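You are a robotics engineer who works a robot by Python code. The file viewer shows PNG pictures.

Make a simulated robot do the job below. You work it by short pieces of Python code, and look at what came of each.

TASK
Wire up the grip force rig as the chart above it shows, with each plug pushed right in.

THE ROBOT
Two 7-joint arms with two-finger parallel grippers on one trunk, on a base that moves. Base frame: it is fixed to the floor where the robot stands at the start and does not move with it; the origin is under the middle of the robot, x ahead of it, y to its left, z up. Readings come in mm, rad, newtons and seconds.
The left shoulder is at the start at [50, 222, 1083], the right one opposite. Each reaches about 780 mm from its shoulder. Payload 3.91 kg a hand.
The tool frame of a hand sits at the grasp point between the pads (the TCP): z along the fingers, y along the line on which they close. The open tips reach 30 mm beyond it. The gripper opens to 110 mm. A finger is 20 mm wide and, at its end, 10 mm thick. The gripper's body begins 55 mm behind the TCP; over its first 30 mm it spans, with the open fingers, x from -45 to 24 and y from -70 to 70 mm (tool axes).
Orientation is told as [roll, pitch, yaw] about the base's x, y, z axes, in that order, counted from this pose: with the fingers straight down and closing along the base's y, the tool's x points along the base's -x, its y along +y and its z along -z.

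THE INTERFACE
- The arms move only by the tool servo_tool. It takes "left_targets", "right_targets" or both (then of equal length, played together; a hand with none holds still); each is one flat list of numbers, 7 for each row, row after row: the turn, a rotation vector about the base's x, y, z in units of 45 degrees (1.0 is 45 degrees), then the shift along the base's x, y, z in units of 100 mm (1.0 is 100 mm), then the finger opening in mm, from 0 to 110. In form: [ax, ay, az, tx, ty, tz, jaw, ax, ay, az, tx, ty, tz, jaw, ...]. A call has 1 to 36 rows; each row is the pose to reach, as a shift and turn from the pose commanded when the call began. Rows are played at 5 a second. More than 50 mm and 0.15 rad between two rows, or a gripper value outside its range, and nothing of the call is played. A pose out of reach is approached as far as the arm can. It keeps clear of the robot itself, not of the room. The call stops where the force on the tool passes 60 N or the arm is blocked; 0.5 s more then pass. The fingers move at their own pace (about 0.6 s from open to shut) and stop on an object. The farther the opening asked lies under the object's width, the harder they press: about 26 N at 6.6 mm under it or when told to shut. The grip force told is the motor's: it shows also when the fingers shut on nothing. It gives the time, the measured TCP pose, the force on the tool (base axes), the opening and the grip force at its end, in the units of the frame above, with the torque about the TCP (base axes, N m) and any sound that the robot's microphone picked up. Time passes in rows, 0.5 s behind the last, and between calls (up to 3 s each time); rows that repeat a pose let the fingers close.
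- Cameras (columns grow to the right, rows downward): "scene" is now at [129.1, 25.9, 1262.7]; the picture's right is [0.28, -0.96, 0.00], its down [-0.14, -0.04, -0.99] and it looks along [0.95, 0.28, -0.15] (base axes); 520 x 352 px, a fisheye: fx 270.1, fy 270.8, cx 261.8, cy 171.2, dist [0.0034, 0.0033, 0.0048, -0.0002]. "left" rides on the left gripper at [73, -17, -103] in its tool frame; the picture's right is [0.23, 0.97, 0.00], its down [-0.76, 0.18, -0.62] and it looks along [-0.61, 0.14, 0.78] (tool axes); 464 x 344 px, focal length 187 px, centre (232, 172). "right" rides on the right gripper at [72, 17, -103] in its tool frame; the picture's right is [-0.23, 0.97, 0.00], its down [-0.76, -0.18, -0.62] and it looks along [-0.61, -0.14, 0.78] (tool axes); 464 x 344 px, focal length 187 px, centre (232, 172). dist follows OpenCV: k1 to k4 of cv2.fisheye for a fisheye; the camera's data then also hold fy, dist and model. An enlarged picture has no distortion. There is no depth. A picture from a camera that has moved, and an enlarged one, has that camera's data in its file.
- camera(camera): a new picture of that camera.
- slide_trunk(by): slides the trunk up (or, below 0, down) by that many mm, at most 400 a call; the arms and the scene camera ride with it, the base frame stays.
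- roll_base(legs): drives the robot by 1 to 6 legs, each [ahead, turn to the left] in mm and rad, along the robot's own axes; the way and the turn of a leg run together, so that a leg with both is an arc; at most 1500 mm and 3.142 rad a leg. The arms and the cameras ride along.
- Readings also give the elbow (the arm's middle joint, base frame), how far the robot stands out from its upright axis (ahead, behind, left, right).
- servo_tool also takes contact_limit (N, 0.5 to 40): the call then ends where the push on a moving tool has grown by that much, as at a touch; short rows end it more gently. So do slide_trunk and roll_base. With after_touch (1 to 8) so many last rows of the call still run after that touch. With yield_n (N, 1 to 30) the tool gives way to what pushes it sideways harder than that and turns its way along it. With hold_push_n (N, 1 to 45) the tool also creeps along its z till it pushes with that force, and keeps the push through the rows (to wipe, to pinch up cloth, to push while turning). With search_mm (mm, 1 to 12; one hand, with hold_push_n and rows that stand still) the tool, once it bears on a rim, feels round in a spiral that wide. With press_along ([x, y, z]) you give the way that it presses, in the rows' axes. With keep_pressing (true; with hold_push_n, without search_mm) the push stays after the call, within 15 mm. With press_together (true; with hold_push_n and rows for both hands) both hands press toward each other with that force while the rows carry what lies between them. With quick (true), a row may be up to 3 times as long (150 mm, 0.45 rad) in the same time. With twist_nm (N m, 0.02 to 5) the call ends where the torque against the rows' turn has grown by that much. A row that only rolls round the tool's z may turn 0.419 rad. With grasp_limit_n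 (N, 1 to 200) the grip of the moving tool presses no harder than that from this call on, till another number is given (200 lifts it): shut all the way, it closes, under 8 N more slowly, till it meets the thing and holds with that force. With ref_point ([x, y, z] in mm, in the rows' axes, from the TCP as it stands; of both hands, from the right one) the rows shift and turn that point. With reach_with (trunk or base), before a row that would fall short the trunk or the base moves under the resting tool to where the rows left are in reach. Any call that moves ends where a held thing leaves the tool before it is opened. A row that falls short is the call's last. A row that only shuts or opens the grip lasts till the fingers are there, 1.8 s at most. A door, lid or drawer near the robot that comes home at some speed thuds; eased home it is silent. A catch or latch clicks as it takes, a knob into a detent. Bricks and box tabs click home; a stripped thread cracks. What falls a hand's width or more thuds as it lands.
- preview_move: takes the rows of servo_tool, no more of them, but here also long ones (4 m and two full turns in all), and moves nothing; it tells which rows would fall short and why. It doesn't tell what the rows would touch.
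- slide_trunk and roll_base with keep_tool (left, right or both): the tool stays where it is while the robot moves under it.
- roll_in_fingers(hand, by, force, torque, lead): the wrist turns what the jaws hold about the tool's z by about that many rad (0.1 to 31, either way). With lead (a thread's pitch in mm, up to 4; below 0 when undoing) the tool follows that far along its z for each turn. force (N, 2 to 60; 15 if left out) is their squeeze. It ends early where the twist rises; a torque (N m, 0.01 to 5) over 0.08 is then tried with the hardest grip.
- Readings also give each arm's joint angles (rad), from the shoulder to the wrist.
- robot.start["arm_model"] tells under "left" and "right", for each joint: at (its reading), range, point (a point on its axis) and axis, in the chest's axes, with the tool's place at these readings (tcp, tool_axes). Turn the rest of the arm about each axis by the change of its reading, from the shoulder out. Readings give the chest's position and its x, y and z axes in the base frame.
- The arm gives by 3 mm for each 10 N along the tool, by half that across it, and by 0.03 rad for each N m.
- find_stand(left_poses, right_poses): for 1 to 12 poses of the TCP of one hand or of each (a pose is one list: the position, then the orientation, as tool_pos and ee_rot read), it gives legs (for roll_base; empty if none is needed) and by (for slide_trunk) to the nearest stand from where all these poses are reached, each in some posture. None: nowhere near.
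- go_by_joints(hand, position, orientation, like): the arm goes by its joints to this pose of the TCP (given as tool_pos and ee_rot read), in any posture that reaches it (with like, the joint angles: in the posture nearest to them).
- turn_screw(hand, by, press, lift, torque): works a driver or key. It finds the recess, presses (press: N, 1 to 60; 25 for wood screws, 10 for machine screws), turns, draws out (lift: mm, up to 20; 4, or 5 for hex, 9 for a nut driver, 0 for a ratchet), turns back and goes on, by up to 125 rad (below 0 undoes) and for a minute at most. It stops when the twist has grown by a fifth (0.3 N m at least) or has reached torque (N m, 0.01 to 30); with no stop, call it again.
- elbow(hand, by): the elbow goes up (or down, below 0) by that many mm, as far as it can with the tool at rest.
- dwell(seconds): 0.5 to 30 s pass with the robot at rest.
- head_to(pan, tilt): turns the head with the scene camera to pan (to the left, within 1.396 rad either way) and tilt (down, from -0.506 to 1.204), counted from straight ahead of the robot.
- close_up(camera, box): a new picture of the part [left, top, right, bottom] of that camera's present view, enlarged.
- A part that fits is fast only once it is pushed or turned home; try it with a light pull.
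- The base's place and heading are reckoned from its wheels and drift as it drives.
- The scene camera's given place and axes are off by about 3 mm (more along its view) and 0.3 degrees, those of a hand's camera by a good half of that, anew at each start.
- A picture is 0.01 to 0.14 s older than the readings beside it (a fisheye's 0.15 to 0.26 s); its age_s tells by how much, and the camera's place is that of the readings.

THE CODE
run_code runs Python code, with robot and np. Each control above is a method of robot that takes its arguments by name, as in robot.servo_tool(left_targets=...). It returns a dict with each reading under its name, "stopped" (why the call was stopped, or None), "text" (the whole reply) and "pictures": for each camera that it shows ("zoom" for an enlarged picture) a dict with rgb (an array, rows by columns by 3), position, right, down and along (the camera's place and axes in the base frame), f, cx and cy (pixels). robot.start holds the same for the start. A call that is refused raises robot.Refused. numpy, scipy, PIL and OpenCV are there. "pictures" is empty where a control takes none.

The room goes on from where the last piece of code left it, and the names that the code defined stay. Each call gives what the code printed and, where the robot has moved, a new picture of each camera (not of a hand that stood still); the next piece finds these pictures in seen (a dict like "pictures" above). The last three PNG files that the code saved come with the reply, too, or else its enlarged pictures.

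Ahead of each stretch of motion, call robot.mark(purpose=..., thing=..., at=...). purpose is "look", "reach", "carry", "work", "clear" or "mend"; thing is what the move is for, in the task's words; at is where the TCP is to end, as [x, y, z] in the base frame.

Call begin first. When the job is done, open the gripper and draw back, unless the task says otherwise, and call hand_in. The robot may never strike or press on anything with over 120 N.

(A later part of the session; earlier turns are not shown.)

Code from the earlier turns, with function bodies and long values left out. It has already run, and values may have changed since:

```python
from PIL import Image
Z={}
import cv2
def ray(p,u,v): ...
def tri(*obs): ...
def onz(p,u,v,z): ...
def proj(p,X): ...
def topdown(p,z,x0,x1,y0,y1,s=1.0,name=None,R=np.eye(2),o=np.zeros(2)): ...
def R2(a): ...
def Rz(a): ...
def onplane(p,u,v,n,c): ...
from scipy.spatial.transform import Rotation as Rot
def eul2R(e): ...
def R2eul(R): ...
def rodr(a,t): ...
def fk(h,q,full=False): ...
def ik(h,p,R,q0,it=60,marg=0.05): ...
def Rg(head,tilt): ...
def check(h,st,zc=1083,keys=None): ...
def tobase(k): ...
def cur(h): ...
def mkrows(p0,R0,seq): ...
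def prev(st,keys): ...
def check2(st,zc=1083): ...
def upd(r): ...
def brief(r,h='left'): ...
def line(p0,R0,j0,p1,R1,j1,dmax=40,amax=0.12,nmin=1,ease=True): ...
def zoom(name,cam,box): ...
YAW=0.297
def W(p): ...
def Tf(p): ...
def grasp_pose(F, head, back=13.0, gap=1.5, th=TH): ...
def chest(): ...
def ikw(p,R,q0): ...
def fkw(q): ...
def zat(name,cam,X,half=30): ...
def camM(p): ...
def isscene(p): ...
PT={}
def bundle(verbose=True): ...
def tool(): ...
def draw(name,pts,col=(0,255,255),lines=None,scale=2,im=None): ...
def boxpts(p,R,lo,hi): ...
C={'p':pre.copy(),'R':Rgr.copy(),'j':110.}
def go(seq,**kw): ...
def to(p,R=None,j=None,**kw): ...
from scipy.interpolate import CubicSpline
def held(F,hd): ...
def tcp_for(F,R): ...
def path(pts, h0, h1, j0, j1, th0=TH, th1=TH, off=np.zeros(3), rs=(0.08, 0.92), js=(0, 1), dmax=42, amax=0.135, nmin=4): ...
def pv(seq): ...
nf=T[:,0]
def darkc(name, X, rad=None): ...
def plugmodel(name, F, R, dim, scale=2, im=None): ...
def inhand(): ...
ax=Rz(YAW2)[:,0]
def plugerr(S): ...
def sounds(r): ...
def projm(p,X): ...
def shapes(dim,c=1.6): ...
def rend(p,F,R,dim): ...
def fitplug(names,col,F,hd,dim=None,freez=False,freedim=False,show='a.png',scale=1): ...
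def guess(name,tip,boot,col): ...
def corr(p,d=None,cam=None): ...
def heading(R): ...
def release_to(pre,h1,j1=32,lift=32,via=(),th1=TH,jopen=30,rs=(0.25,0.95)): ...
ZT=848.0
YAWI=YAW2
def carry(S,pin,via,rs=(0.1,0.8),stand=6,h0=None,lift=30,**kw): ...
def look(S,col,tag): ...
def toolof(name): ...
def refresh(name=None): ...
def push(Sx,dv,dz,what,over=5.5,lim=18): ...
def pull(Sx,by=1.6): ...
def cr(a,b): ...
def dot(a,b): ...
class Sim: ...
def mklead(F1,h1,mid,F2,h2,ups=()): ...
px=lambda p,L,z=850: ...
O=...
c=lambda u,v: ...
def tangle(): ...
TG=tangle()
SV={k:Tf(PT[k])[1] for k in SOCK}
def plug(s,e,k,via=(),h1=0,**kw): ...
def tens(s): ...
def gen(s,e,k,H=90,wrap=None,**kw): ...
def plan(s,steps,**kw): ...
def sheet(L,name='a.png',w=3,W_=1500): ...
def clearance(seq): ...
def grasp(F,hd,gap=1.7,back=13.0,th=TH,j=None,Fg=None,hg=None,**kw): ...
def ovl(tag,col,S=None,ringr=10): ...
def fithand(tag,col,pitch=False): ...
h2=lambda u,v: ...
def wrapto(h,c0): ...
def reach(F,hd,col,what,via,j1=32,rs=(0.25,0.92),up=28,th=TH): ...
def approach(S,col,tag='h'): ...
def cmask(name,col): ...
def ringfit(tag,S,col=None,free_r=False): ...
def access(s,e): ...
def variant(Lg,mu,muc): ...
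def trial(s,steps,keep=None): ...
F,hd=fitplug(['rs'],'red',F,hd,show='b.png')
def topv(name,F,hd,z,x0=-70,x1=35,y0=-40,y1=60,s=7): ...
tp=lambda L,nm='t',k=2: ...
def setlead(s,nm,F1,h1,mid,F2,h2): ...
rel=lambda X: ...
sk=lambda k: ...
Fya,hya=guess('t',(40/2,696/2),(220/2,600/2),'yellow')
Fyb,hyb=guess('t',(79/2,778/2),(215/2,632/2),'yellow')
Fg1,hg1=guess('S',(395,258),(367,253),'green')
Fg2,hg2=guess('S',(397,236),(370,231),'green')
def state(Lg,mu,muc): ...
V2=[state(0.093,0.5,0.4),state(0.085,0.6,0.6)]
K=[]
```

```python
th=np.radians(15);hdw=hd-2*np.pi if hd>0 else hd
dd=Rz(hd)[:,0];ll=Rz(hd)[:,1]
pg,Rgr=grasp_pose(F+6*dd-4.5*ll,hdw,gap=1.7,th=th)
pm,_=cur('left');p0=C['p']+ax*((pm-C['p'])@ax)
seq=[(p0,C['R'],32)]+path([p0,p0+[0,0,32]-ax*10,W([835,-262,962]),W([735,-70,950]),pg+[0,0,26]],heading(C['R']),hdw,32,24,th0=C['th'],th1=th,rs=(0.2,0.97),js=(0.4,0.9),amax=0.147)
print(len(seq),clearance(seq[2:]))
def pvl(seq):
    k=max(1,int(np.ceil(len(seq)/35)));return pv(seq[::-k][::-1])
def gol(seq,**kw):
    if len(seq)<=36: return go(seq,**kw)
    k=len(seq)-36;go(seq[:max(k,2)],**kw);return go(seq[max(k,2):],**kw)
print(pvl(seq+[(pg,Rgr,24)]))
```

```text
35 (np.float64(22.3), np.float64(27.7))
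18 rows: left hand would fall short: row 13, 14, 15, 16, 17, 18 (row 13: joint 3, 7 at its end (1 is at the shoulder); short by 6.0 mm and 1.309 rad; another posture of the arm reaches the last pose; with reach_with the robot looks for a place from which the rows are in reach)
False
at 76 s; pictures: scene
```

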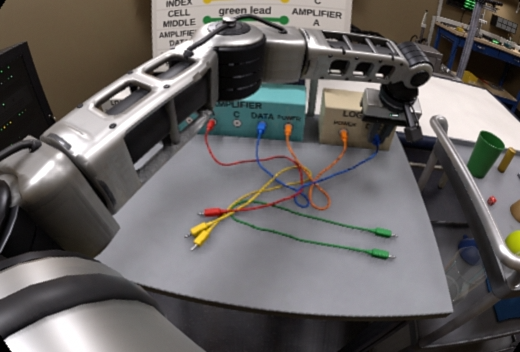

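```python
def mkrows(p0,R0,seq):
    out=[];prev=np.zeros(3)
    for p,R,j in seq:
        rv=Rot.from_matrix(R@R0.T).as_rotvec();n_=np.linalg.norm(rv)
        if n_>1e-6:
            alt=rv*(1-2*np.pi/n_)
            if np.linalg.norm(alt-prev)<np.linalg.norm(rv-prev): rv=alt
        prev=rv;out+=list(rv/(np.pi/4))+list((np.array(p)-p0)/100)+[float(j)]
    return [float(x) for x in out]
print(pv(seq+[(pg,Rgr,24)]))
print(ikw(pg,Rgr,[1.8,1.,-1.9,2.1,1.6,-1.7,-2.8]))
```

```text
36 rows: every row is in reach
True
(array([ 1.69,  1.17, -1.76,  2.25,  1.62, -1.73, -2.9 ]), np.float64(2.842170943040401e-14), np.float64(9.740317909788384e-17), np.float64(0.1053153374351008))
at 76 s; pictures: scene
```

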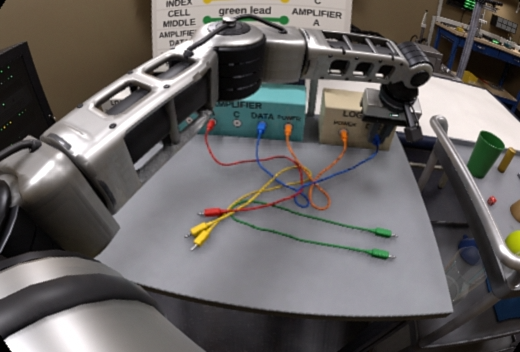

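```python
robot.mark(purpose='reach',thing='red lead, second plug',at=[float(x) for x in pg])
r=go(seq);print(sounds(r))
zat('g1','left',F-15*Rz(hd)[:,0],45)
F1,h1_=fitplug(['g1'],'red',F,hd,show=None)
F2,h2_=fitplug(['g1','rs'],'red',F,hd,freez=True,show='b.png')
Image.fromarray(topv('g1',F1,h1_,ZT+5)).save('a.png')
zat('chk','scene',PT['LD'],22);Image.fromarray(Z['chk']['rgb']).save('c.png')
```

```text
stopped: None | t 83.8 pos [682.2, 205.6, 908.4] rot [0.001, -0.261, 2.162] F [0.1, -0.7, -0.4] T [0.03, 0.04, 0.0] w 24.2 g 0.0 q [1.583, 1.173, -1.546, 2.239, 1.662, -1.848, -2.889]
  table [712.5   -3.05 908.4 ] err [1.34 0.58 1.13] rot err [-1.04  0.69  1.92]
[]
red front [701.87  10.02 853.8 ] heading(table) 101.1 dim [27.5 11.2 11.6 14. ] x [-2.09 -0.13 -2.47]
red front [702.3    8.82 854.41] heading(table) 102.3 dim [27.5 11.2 11.6 14. ] x [-1.09 -0.96 -1.93  1.79  2.59  0.13]
at 84 s; pictures: scene, left, b.png, a.png, c.png
```

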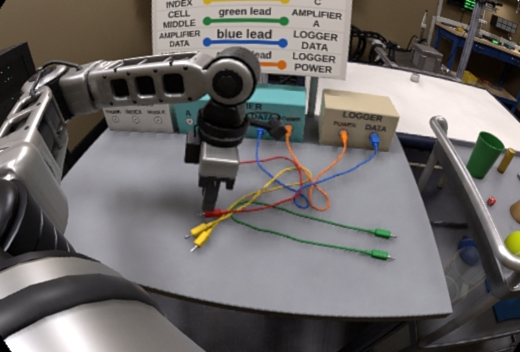

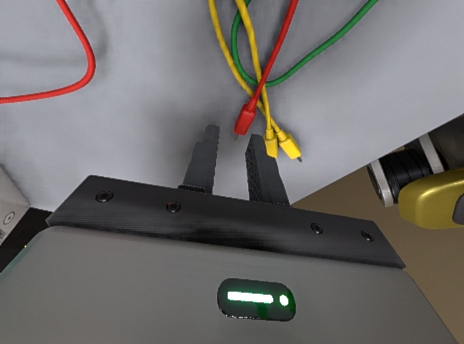

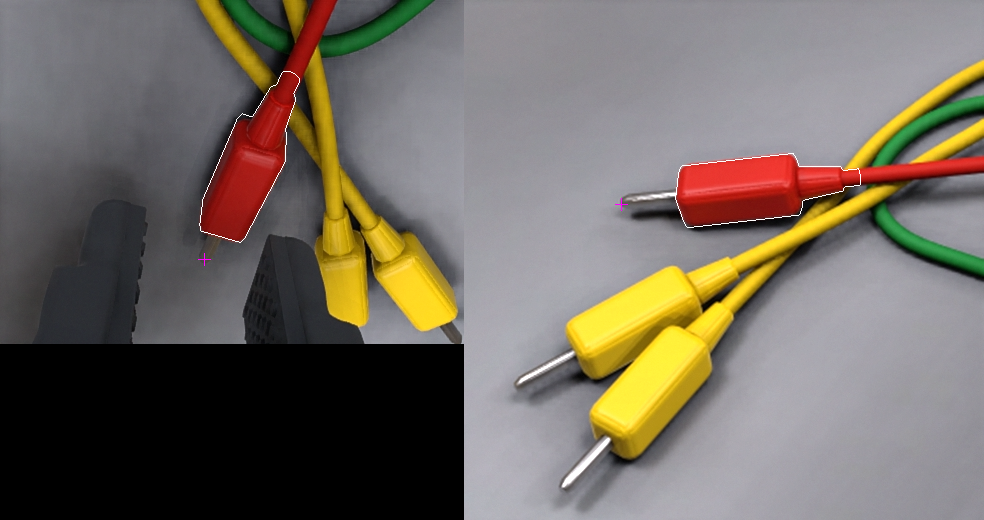

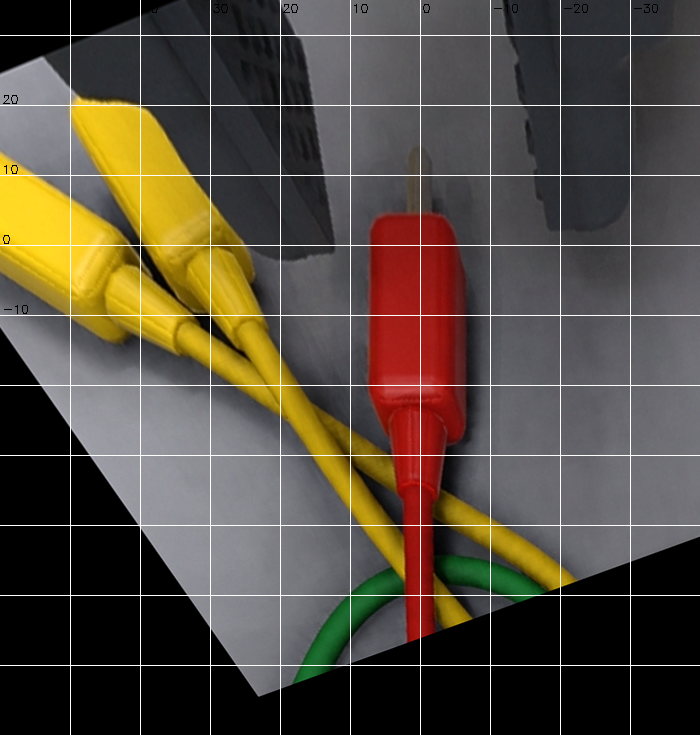

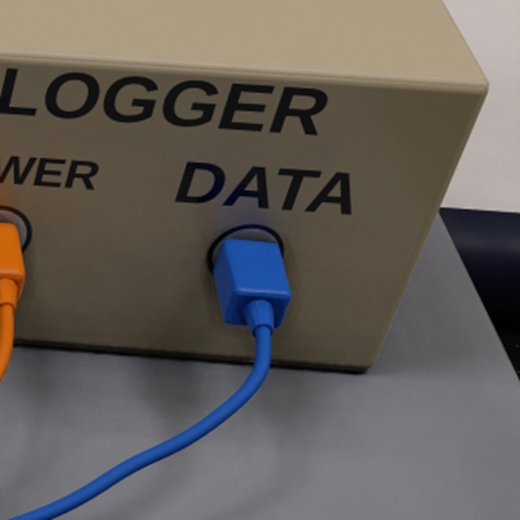

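```python
F,hd=F2,(h1_+h2_)/2;hdw=hd-2*np.pi
dd=Rz(hd)[:,0];ll=Rz(hd)[:,1]
pg,Rgr=grasp_pose(F-4.0*ll,hdw,gap=1.9,back=12.5,th=th)
pm=(cur('left')[0]+refresh()[0])/2;bias=0.7*(pm-C['p']);print('bias',Tf(bias));pg=pg-bias
seq=[(pg+5*dd+[0,0,18],Rgr,24),(pg+5*dd+[0,0,9],Rgr,24),(pg+4*dd+[0,0,2],Rgr,24),(pg+1.5*dd,Rgr,24),(pg,Rgr,24),(pg,Rgr,24),(pg,Rgr,0)]
if pv(seq):
    r=go(seq,contact_limit=5)
    p2,R2_=refresh();zat('h0','left',F-8*dd,34);zat('s0','scene',F-12*dd,16)
    Image.fromarray(np.clip(Z['h0']['rgb']*1.5,0,255).astype(np.uint8)).resize((928,688),Image.BICUBIC).save('a.png');Image.fromarray(np.clip(Z['s0']['rgb']*1.5,0,255).astype(np.uint8)).resize((1040,1040),Image.BICUBIC).save('b.png')
```

```text
bias [ 1.19 -0.07  0.04]
7 rows: every row is in reach
stopped: stopped in row 6 (left hand): the force on the tool changed by as much as was asked; the commanded pose now lies on the row's line, as far along as the tool got | t 85.9 pos [680.2, 200.1, 883.6] rot [0.001, -0.263, 2.076] F [-0.4, 1.1, 1.5] T [0.01, 0.04, -0.01] w 24.0 g 0.0 q [1.525, 1.15, -1.576, 2.253, 1.58, -1.801, -2.943]
  table [708.98  -7.72 883.6 ] err [-0.17  2.42  2.18] rot err [0.98 1.19 3.8 ]
at 86 s; pictures: scene, left, a.png, b.png
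```

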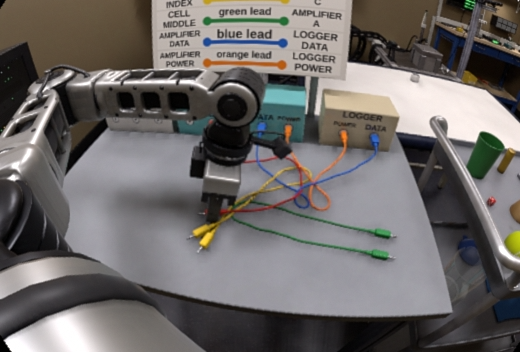

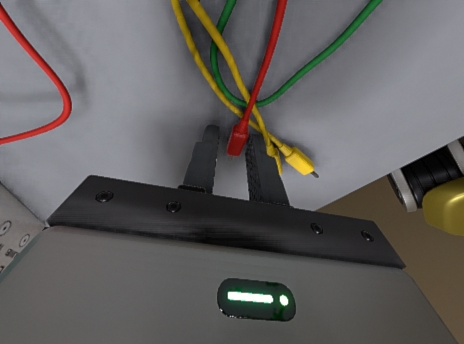

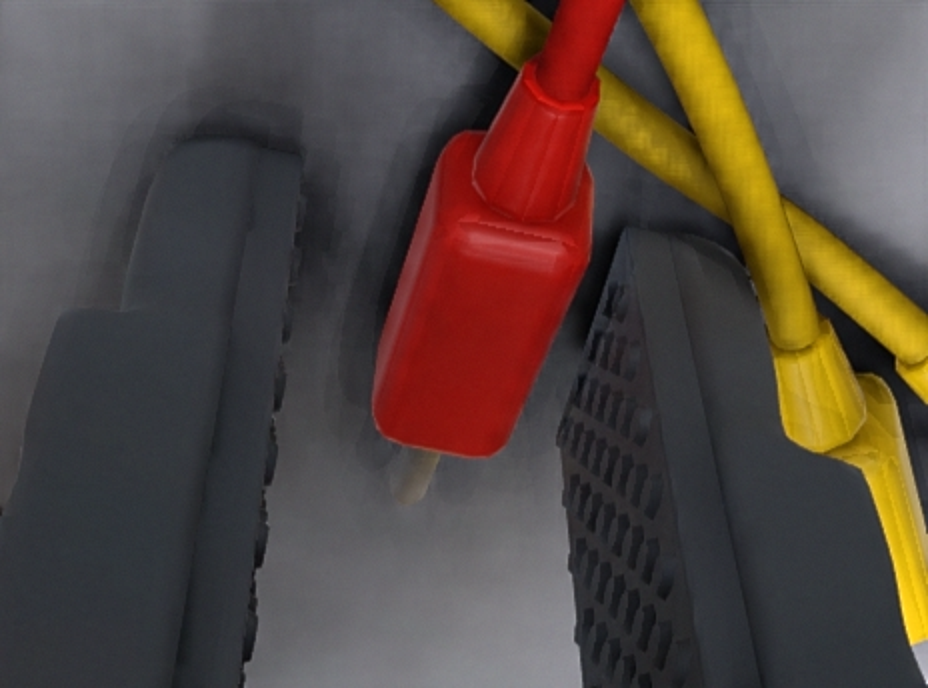

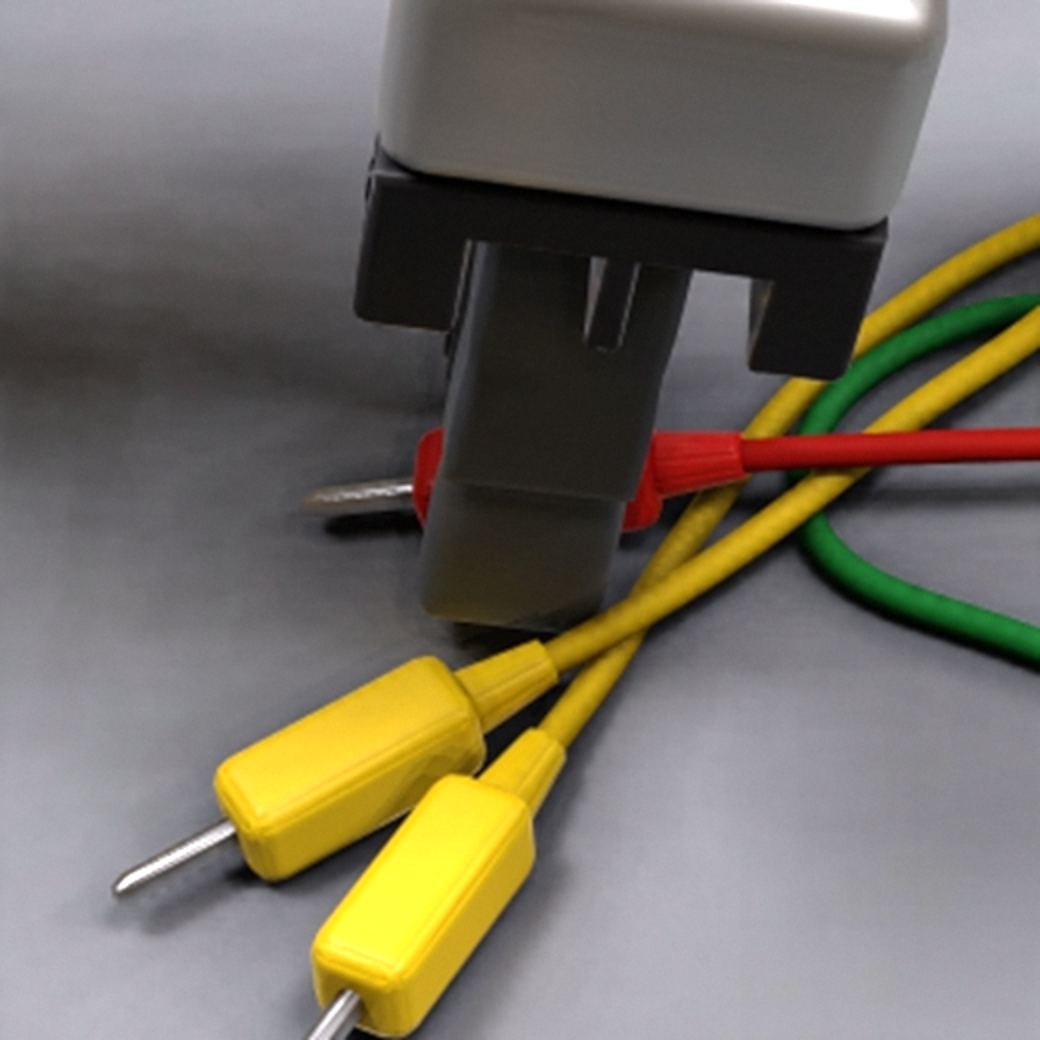

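```python
pn=cur('left')[0];print((pn-pg)@Rz(hd))
tgt=pg+[0,0,0.8]-0.5*dd
seq=[(C['p'],C['R'],20),(C['p']*.5+tgt*.5,Rgr,20),(tgt,Rgr,20),(tgt,Rgr,20),(tgt,Rgr,0)]
r=go(seq,contact_limit=6)
p2,R2_=refresh();zat('h0','left',F-8*dd,34);zat('s0','scene',F-12*dd,16)
Image.fromarray(np.clip(Z['h0']['rgb']*1.5,0,255).astype(np.uint8)).resize((928,688),Image.BICUBIC).save('a.png');Image.fromarray(np.clip(Z['s0']['rgb']*1.5,0,255).astype(np.uint8)).resize((1040,1040),Image.BICUBIC).save('b.png')
```

```text
[ 0.21 -1.45  1.58]
stopped: None | t 87.2 pos [680.6, 197.0, 882.0] rot [0.001, -0.262, 2.069] F [0.3, 0.1, 0.3] T [-0.03, 0.02, -0.02] w 10.6 g 25.9 q [1.522, 1.14, -1.578, 2.248, 1.574, -1.799, -2.943]
  table [708.46 -10.8  882.  ] err [-0.79 -0.18 -0.22] rot err [ 0.    0.99 -3.2 ]
at 87 s; pictures: scene, left, a.png, b.png
```

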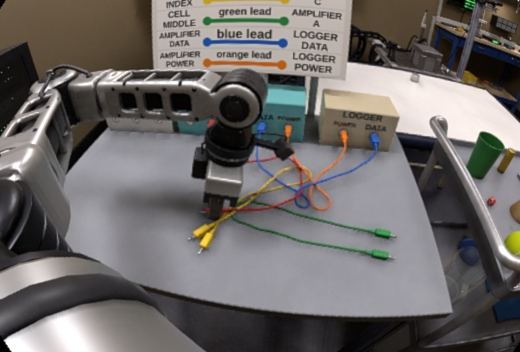

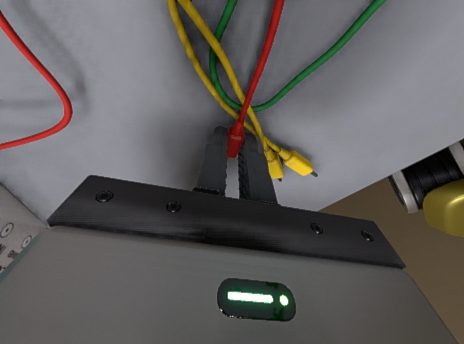

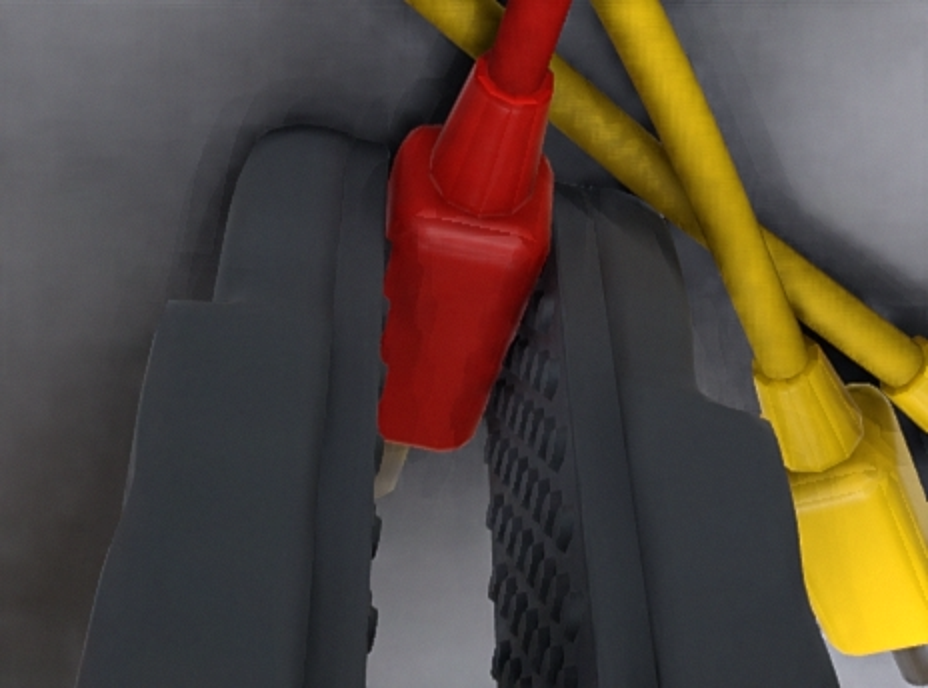

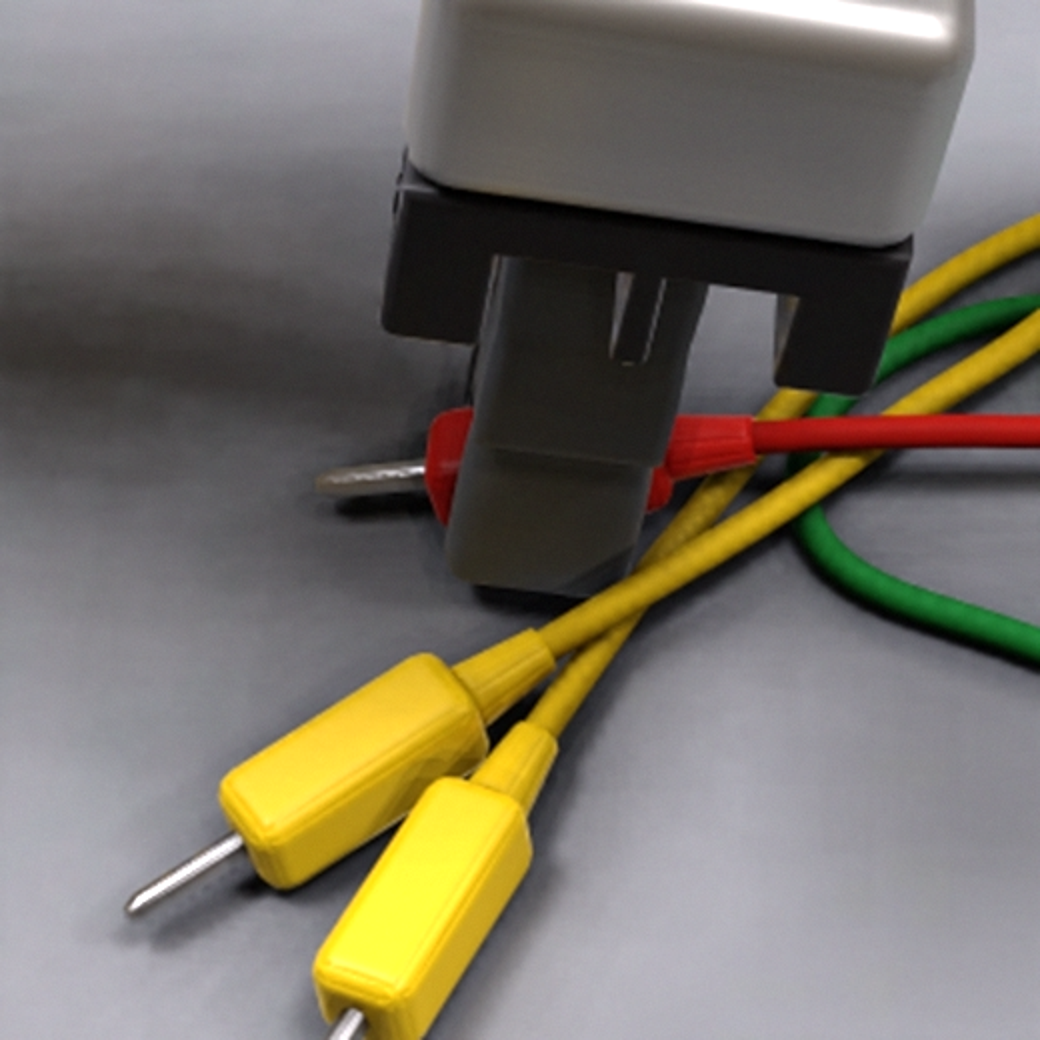

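```python
p,R=toolof('h0')
A,e1=tri((corr('h0'),*h2(380,494)),(corr('s0'),*h2(316,485)));B,e2=tri((corr('h0'),*h2(515,79)),(corr('s0'),*h2(752,437)))
a_,b_=R.T@(A-p),R.T@(B-p);print(a_,b_,e1,e2,np.linalg.norm(A-B))
y=R[:,1];A2=onplane(corr('s0'),*h2(316,485),y,p@y+.6);B2=onplane(corr('s0'),*h2(752,437),y,p@y+.6);a2_,b2_=R.T@(A2-p),R.T@(B2-p);print(a2_,b2_)
teff=lambda a,b:np.degrees(np.arctan2(a[2]-b[2],b[0]-a[0]));print(teff(a_,b_),teff(a2_,b2_))
the=np.radians((teff(a_,b_)+teff(a2_,b2_))/2);C['th']=the
f=a_+(b_-a_)*14/51.3;f[1]=0.5;C['f']=f;print(f,'front corner behind face',(f-[-10,0,30])@(Rg(0,the).T@[1,0,0]))
fithand('h0','red',True);fithand('h0','red');print('front corner behind face',(C['f']-[-10,0,30])@(Rg(0,the).T@[1,0,0]))
S=PT['THUMB'].copy();F0=C['p']+C['R']@C['f']
seq=path([F0,F0+[0,0,25],W([790,175,ZT+90]),S-ax*40+[0,0,4],S-ax*20+[0,0,1.0]],hdw,YAWI,0,0,th0=th,th1=the,off=C['f'],rs=(0.08,0.9),amax=0.148);print(len(seq),clearance(seq));pv(seq)
```

```text
[-25.71   1.21  34.89] [22.45  0.73 17.57] [0.79 0.79] [0.89 0.89] 51.185210432481945
[-25.13   0.6   36.52] [23.29  0.6  18.45]
19.785591418896143 20.4602440690312
[-12.56   0.5   30.16] front corner behind face 2.4646134834919926
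in-hand shift (left, up, pitch) [-0.47  0.81  1.29]
in-hand shift (left, up, pitch) [-0.43  0.74]
front corner behind face 2.4646134834919726
34 (np.float64(22.3), np.float64(17.0))
34 rows: every row is in reach
at 87 s; pictures: scene
```

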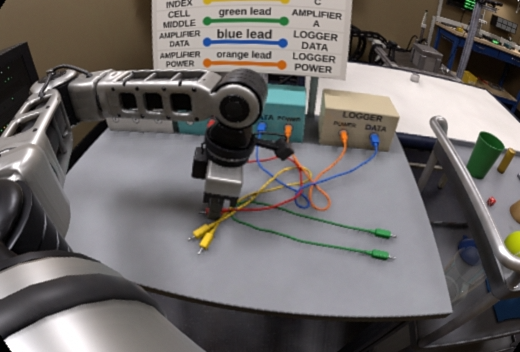

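```python
seq=path([F0,F0+[0,0,25],W([780,150,ZT+90]),W([868,275,ZT+68])],hdw,YAWI,0,0,th0=th,th1=the,off=C['f'],rs=(0.06,1.0),amax=0.148);print(len(seq),clearance(seq))
if pv(seq):
    robot.mark(purpose='carry',thing='red lead, second plug, to CELL THUMB',at=[float(x) for x in tcp_for(S,Rg(YAWI,the))])
    r=go(seq);print(sounds(r))
    zoom('t','scene',[150,115,345,260]);Image.fromarray(Z['t']['rgb']).resize((1040,1040),Image.BICUBIC).save('b.png')
```

```text
33 (np.float64(72.6), np.float64(16.7))
33 rows: every row is in reach
stopped: None | t 94.2 pos [729.1, 510.1, 939.9] rot [-0.002, -0.347, 0.295] F [1.0, -0.1, 0.1] T [-0.02, -0.01, 0.01] w 10.6 g 26.3 q [1.552, 1.923, -1.431, 1.796, 1.494, -1.356, 0.332]
  table [846.46 274.39 939.9 ] err [ 0.64 -0.49  0.64] rot err [-1.88  4.21 -4.59]
[]
at 94 s; pictures: scene, left, b.png
```

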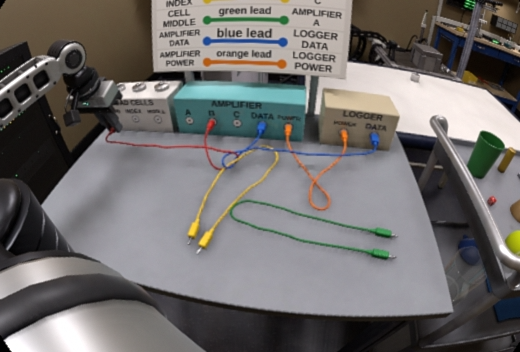

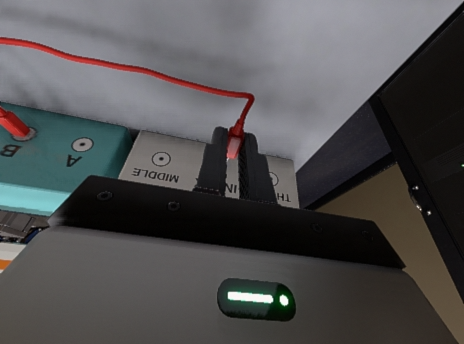

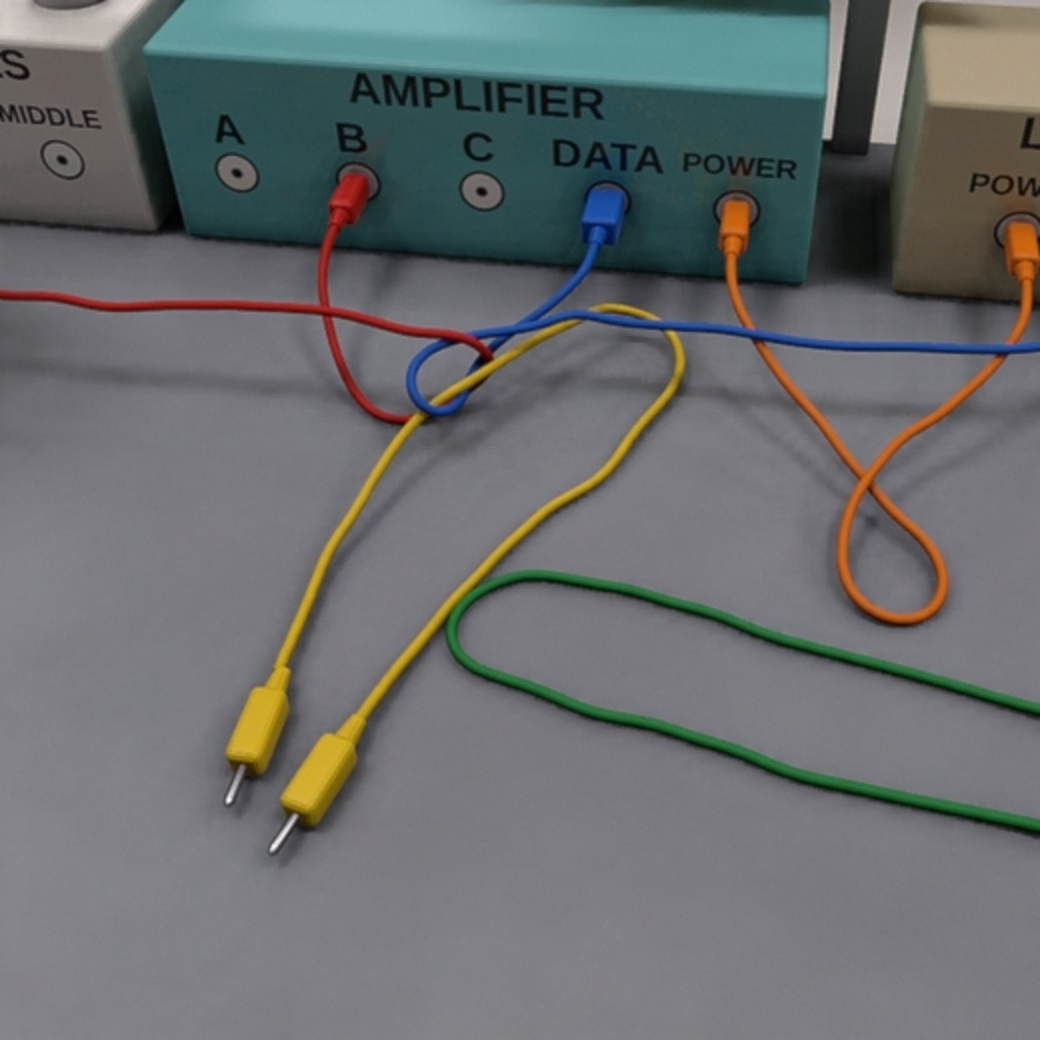

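```python
zoom('k','scene',[205,138,265,183]);Image.fromarray(Z['k']['rgb']).resize((800,800),Image.BICUBIC).save('c.png')
F0=C['p']+C['R']@C['f']
seq=path([F0,S-ax*38+W([0,-8,6]),S-ax*20+[0,0,0.3]],YAWI,YAWI,0,0,th0=the,th1=the,off=C['f'],dmax=12)
r=go(seq,contact_limit=3);print(sounds(r))
r2=robot.dwell(seconds=0.5);print('mean force',Tf(r2['left_contact_force']))
zat('h','left',S-ax*12,29);fithand('h','red',True);fithand('h','red');Sx=ringfit('h',S,'red');Image.fromarray(ovl('h','red',Sx,10.4)).save('a.png');print(plugerr(Sx))
zoom('t','scene',[150,115,345,260]);Image.fromarray(Z['t']['rgb']).resize((1040,1040),Image.BICUBIC).save('b.png')
```

```text
stopped: None | t 98.4 pos [757.9, 588.1, 911.8] rot [-0.002, -0.347, 0.293] F [0.0, -0.9, 0.0] T [-0.04, 0.02, 0.03] w 10.6 g 26.4 q [1.511, 1.791, -1.492, 1.4, 1.56, -1.246, 0.061]
  table [896.83 340.55 911.8 ] err [ 0.67 -1.17 -0.09] rot err [-1.87  4.21 -6.59]
[]
mean force [-0.36 -0.83  0.1 ]
in-hand shift (left, up, pitch) [ 0.01 -0.34  0.37]
in-hand shift (left, up, pitch) [ 0.01 -0.42]
ring offset -1.0 -1.2 r 9.10, visible 28
[-20.84  -0.22  -0.21]
at 99 s; pictures: scene, left, c.png, a.png, b.png
```

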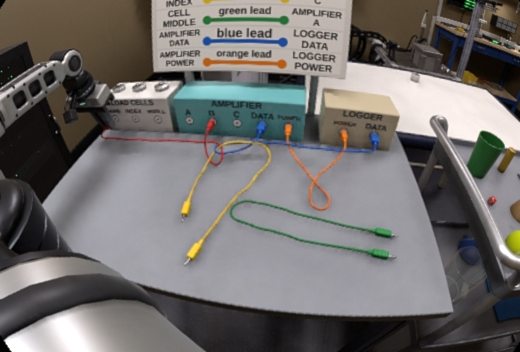

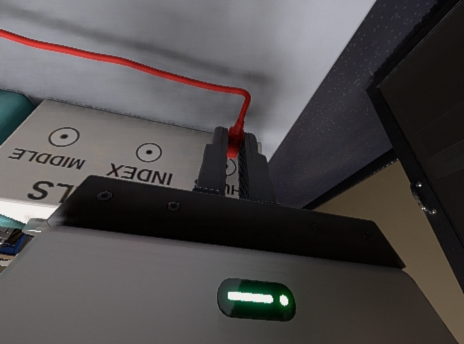

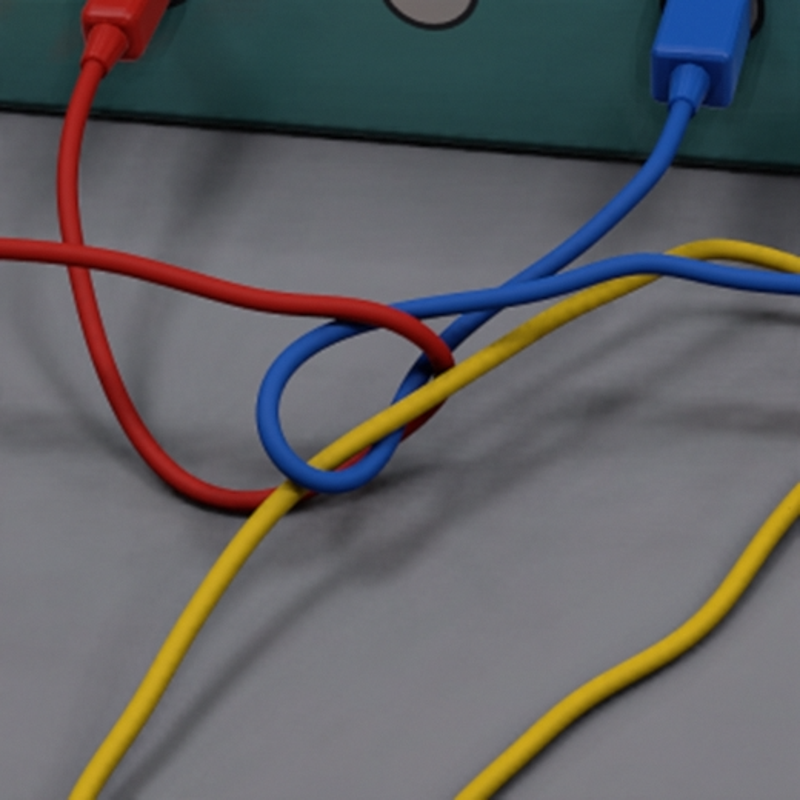

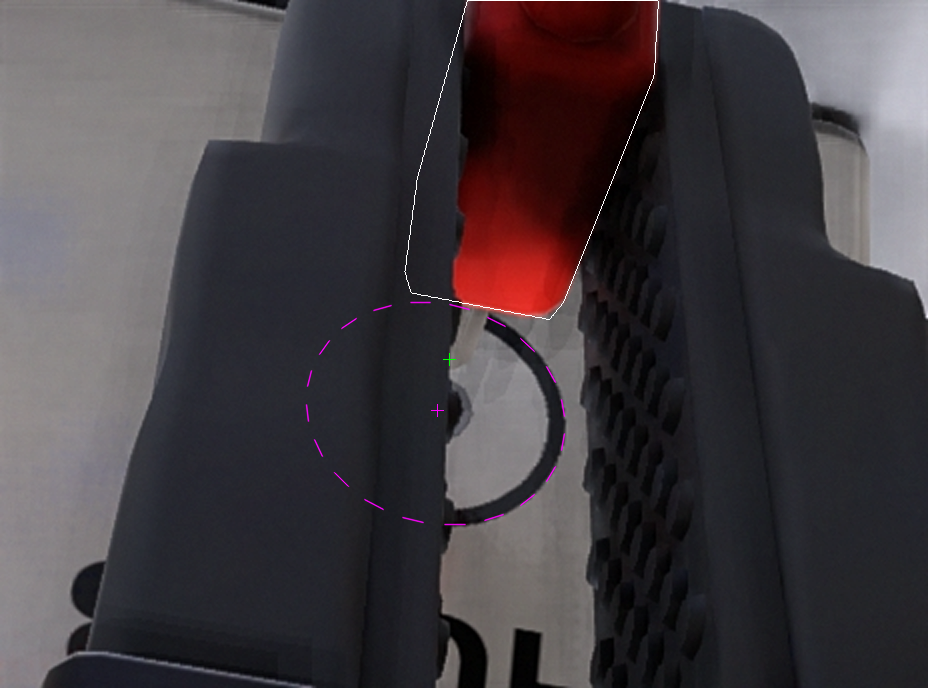

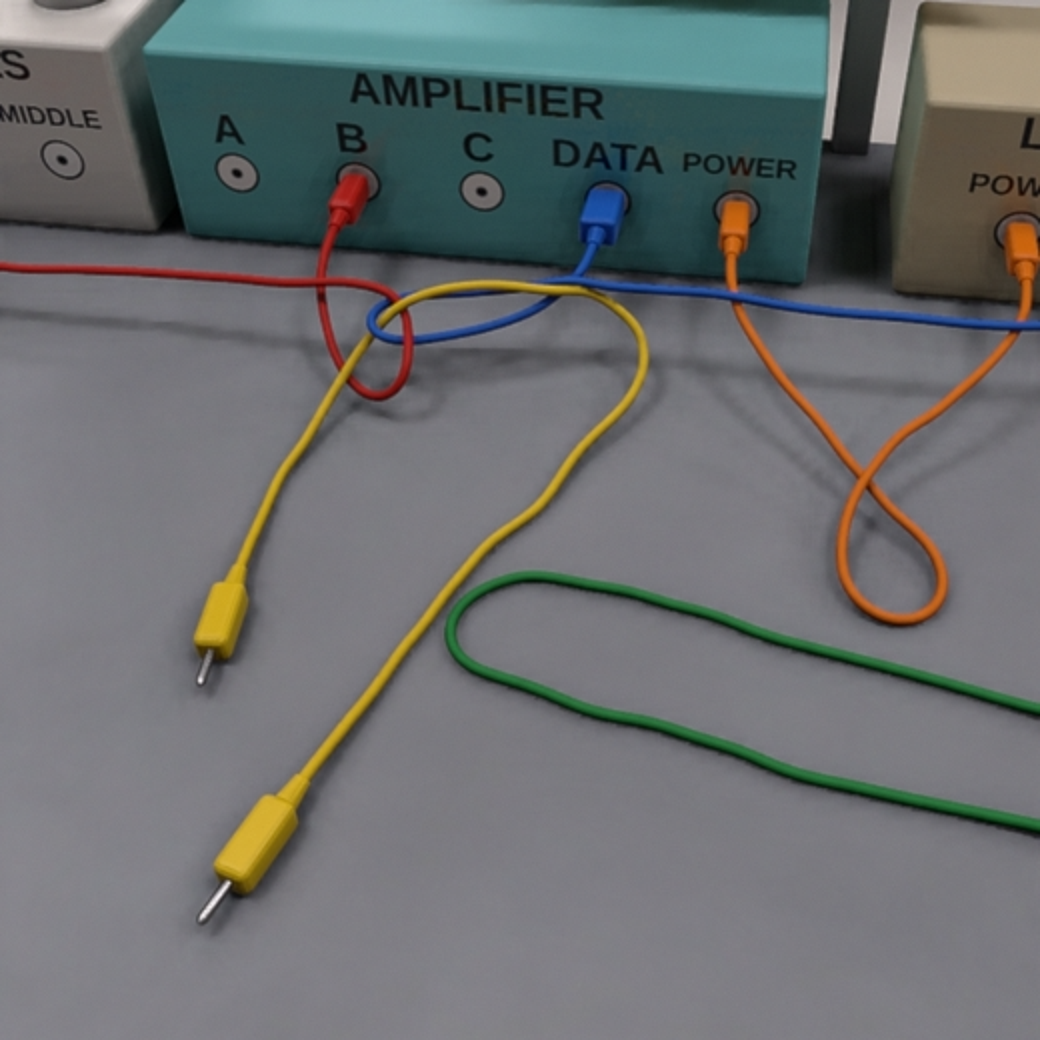

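```python
r=push(Sx,0.4,0.2,'red plug into CELL THUMB')
if any('snap' in s for s in sounds(r)): r=pull(Sx,2.2)
zoom('k','scene',[200,128,280,178]);Image.fromarray(Z['k']['rgb']).resize((1040,1040),Image.BICUBIC).save('c.png')
zoom('t','scene',[150,115,345,260])
```

```text
stopped: stopped in row 6 (left hand): the force on the tool changed by as much as was asked; the commanded pose now lies on the row's line, as far along as the tool got | t 100.7 pos [760.8, 588.7, 911.6] rot [-0.001, -0.337, 0.292] F [-3.7, -1.9, 1.6] T [-0.03, 0.01, 0.01] w 10.6 g 26.1 q [1.504, 1.768, -1.482, 1.368, 1.564, -1.26, 0.052]
  table [899.78 340.28 911.6 ] err [-22.72  -1.89  -0.49] rot err [-0.92 14.21 -7.24]
F table [-4.09 -0.73  1.6 ] plug-socket [-16.72  -0.62   0.48] []
at 101 s; pictures: scene, left, c.png
```

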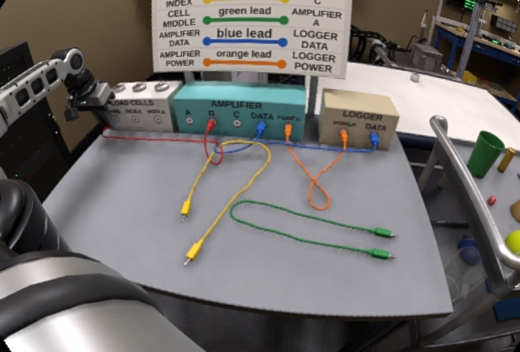

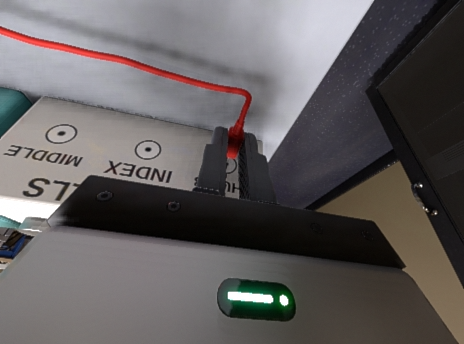

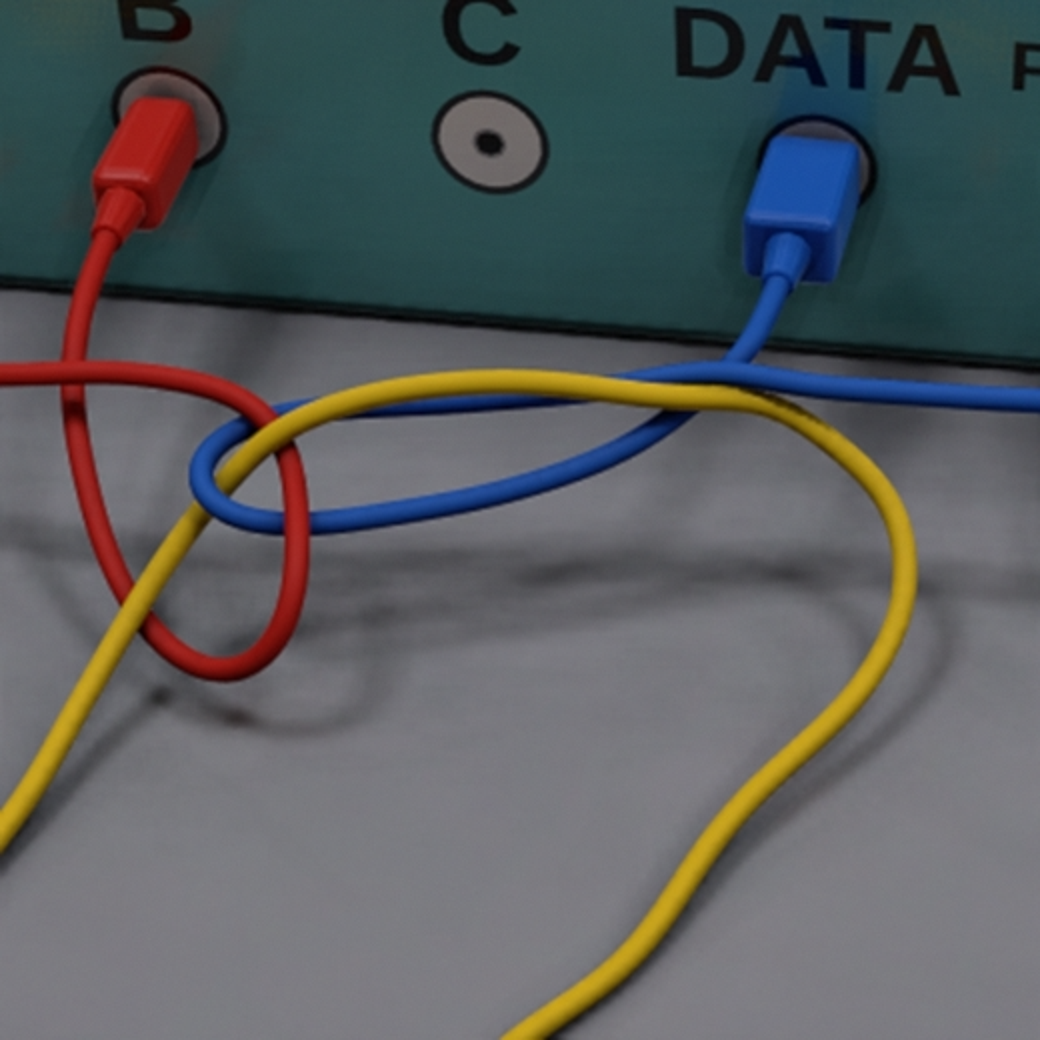

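```python
print(r['text'][:300])
zat('h5','left',S-ax*12,29);print(C['f']);fithand('h5','red',True);fithand('h5','red');Sx2=ringfit('h5',S,'red');Image.fromarray(ovl('h5','red',Sx2,10.4)).save('a.png');print(plugerr(Sx2),Tf(Sx2))
zat('s5','scene',S-ax*20,14);Image.fromarray(np.clip(Z['s5']['rgb']*1.5,0,255).astype(np.uint8)).resize((900,900),Image.BICUBIC).save('b.png')
for k in ['INDEX','MIDDLE']:
    zat('n'+k,'left',PT[k],29);c_,e,sz=darkc('n'+k,PT[k]);print(k,Tf(onplane(corr('n'+k),*c_,nf,938.3)),Tf(PT[k]))
```

```text
clock: 100.7
left_tool_pos: [760.8, 588.7, 911.6]
left_ee_rot: [-0.001, -0.337, 0.292]
left_contact_force: [-3.7, -1.9, 1.6]
left_ft_torque: [-0.03, 0.01, 0.01]
left_gripper_width: 10.6
left_grip_force: 26.1
left_joint angles: [1.504, 1.768, -1.482, 1.368, 1.564, -1.26, 0.052]
left_elbow: [426.4, 48
[-12.67   0.09  29.87]
in-hand shift (left, up, pitch) [-0.13  0.8   1.73]
in-hand shift (left, up, pitch) [-0.07  0.3 ]
ring offset -1.2 0.6 r 9.10, visible 15
[-15.13   0.29  -0.67] [938.34 340.67 888.93]
INDEX [938.3  272.27 888.98] [938.53 273.37 888.17]
MIDDLE [938.3  204.14 889.11] [937.49 204.19 889.04]
at 101 s; pictures: a.png, b.png
```

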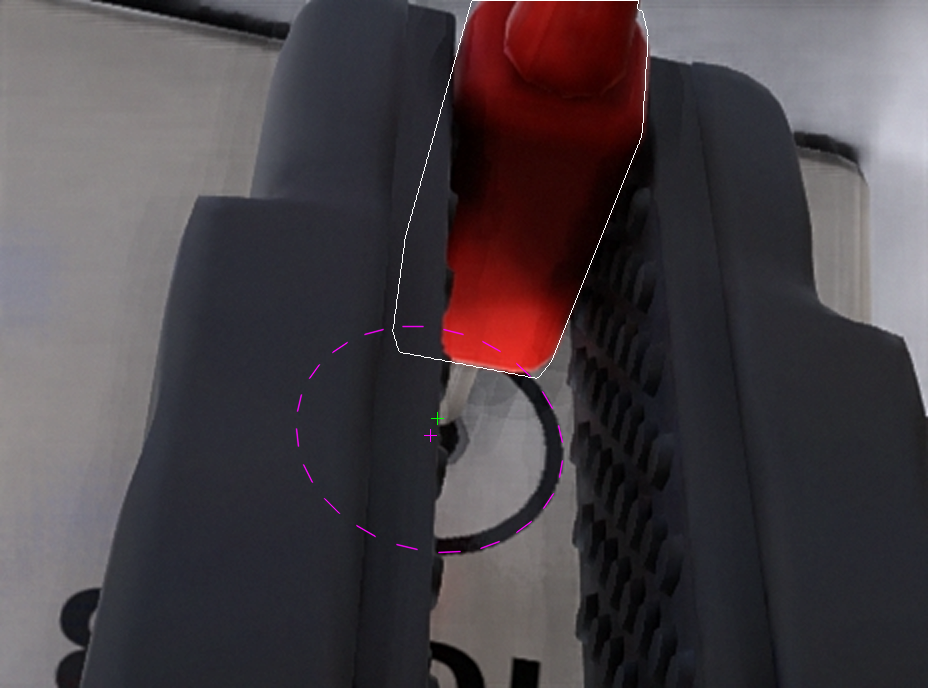

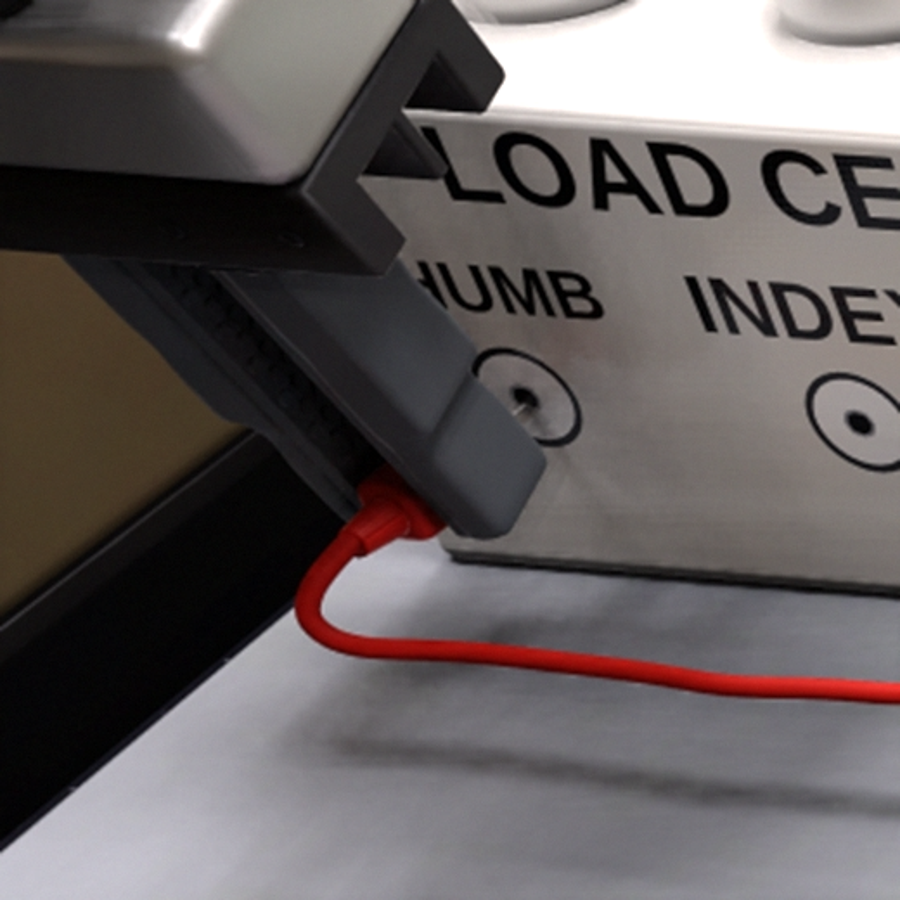

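```python
Rp=Rz(YAWI);pm=cur('left')[0]
robot.mark(purpose='mend',thing='red plug into CELL THUMB',at=[float(x) for x in pm+ax*14])
C['R']=Rg(YAWI,the)  # commanded turn as before
C['p']=pm+ax*1.5+Rp@[0,1.0,0]
Rc=C['R']
p1=C['p']+Rp@[-3.5,-0.4,1.9];p2=p1+ax*(2+14+5.0)
seq=[(p1,Rc,0),(p1+ax*0.5,Rc,0)]+line(p1+ax*0.5,Rc,0,p2,Rc,0,dmax=3,ease=False)
r=go(seq,contact_limit=17);print('F table',Tf(r['left_contact_force']),'plug-socket',plugerr(Sx2),sounds(r))
if any('snap' in s for s in sounds(r)): r=pull(Sx2,2.2)
zat('s5','scene',S-ax*20,14);Image.fromarray(np.clip(Z['s5']['rgb']*1.5,0,255).astype(np.uint8)).resize((700,700),Image.BICUBIC).save('b.png')
```

```text
stopped: None | t 102.8 pos [774.4, 592.3, 913.1] rot [-0.002, -0.339, 0.295] F [-11.7, -7.7, 3.1] T [-0.13, 0.18, -0.03] w 10.6 g 26.2 q [1.501, 1.717, -1.471, 1.302, 1.562, -1.265, 0.038]
  table [913.83 339.74 913.1 ] err [-6.55 -1.94 -0.78] rot err [-1.88 12.21 -4.58]
F table [-13.44  -3.94   3.1 ] plug-socket [-2.62 -1.01  0.52] ['heard: snap']
stopped: None | t 103.6 pos [773.9, 592.4, 913.6] rot [0.002, -0.36, 0.295] F [4.4, 3.2, 0.7] T [0.09, -0.09, 0.07] w 10.6 g 26.3 q [1.497, 1.74, -1.473, 1.337, 1.557, -1.239, 0.052]
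  table [913.39 339.98 913.6 ] err [ 1.75 -1.68 -0.28] rot err [ 1.87 -8.79 -3.21]
pull: F table [5.14 1.77 0.7 ] plug-socket [-2.57 -0.65  1.48] []
at 104 s; pictures: scene, left, b.png
```

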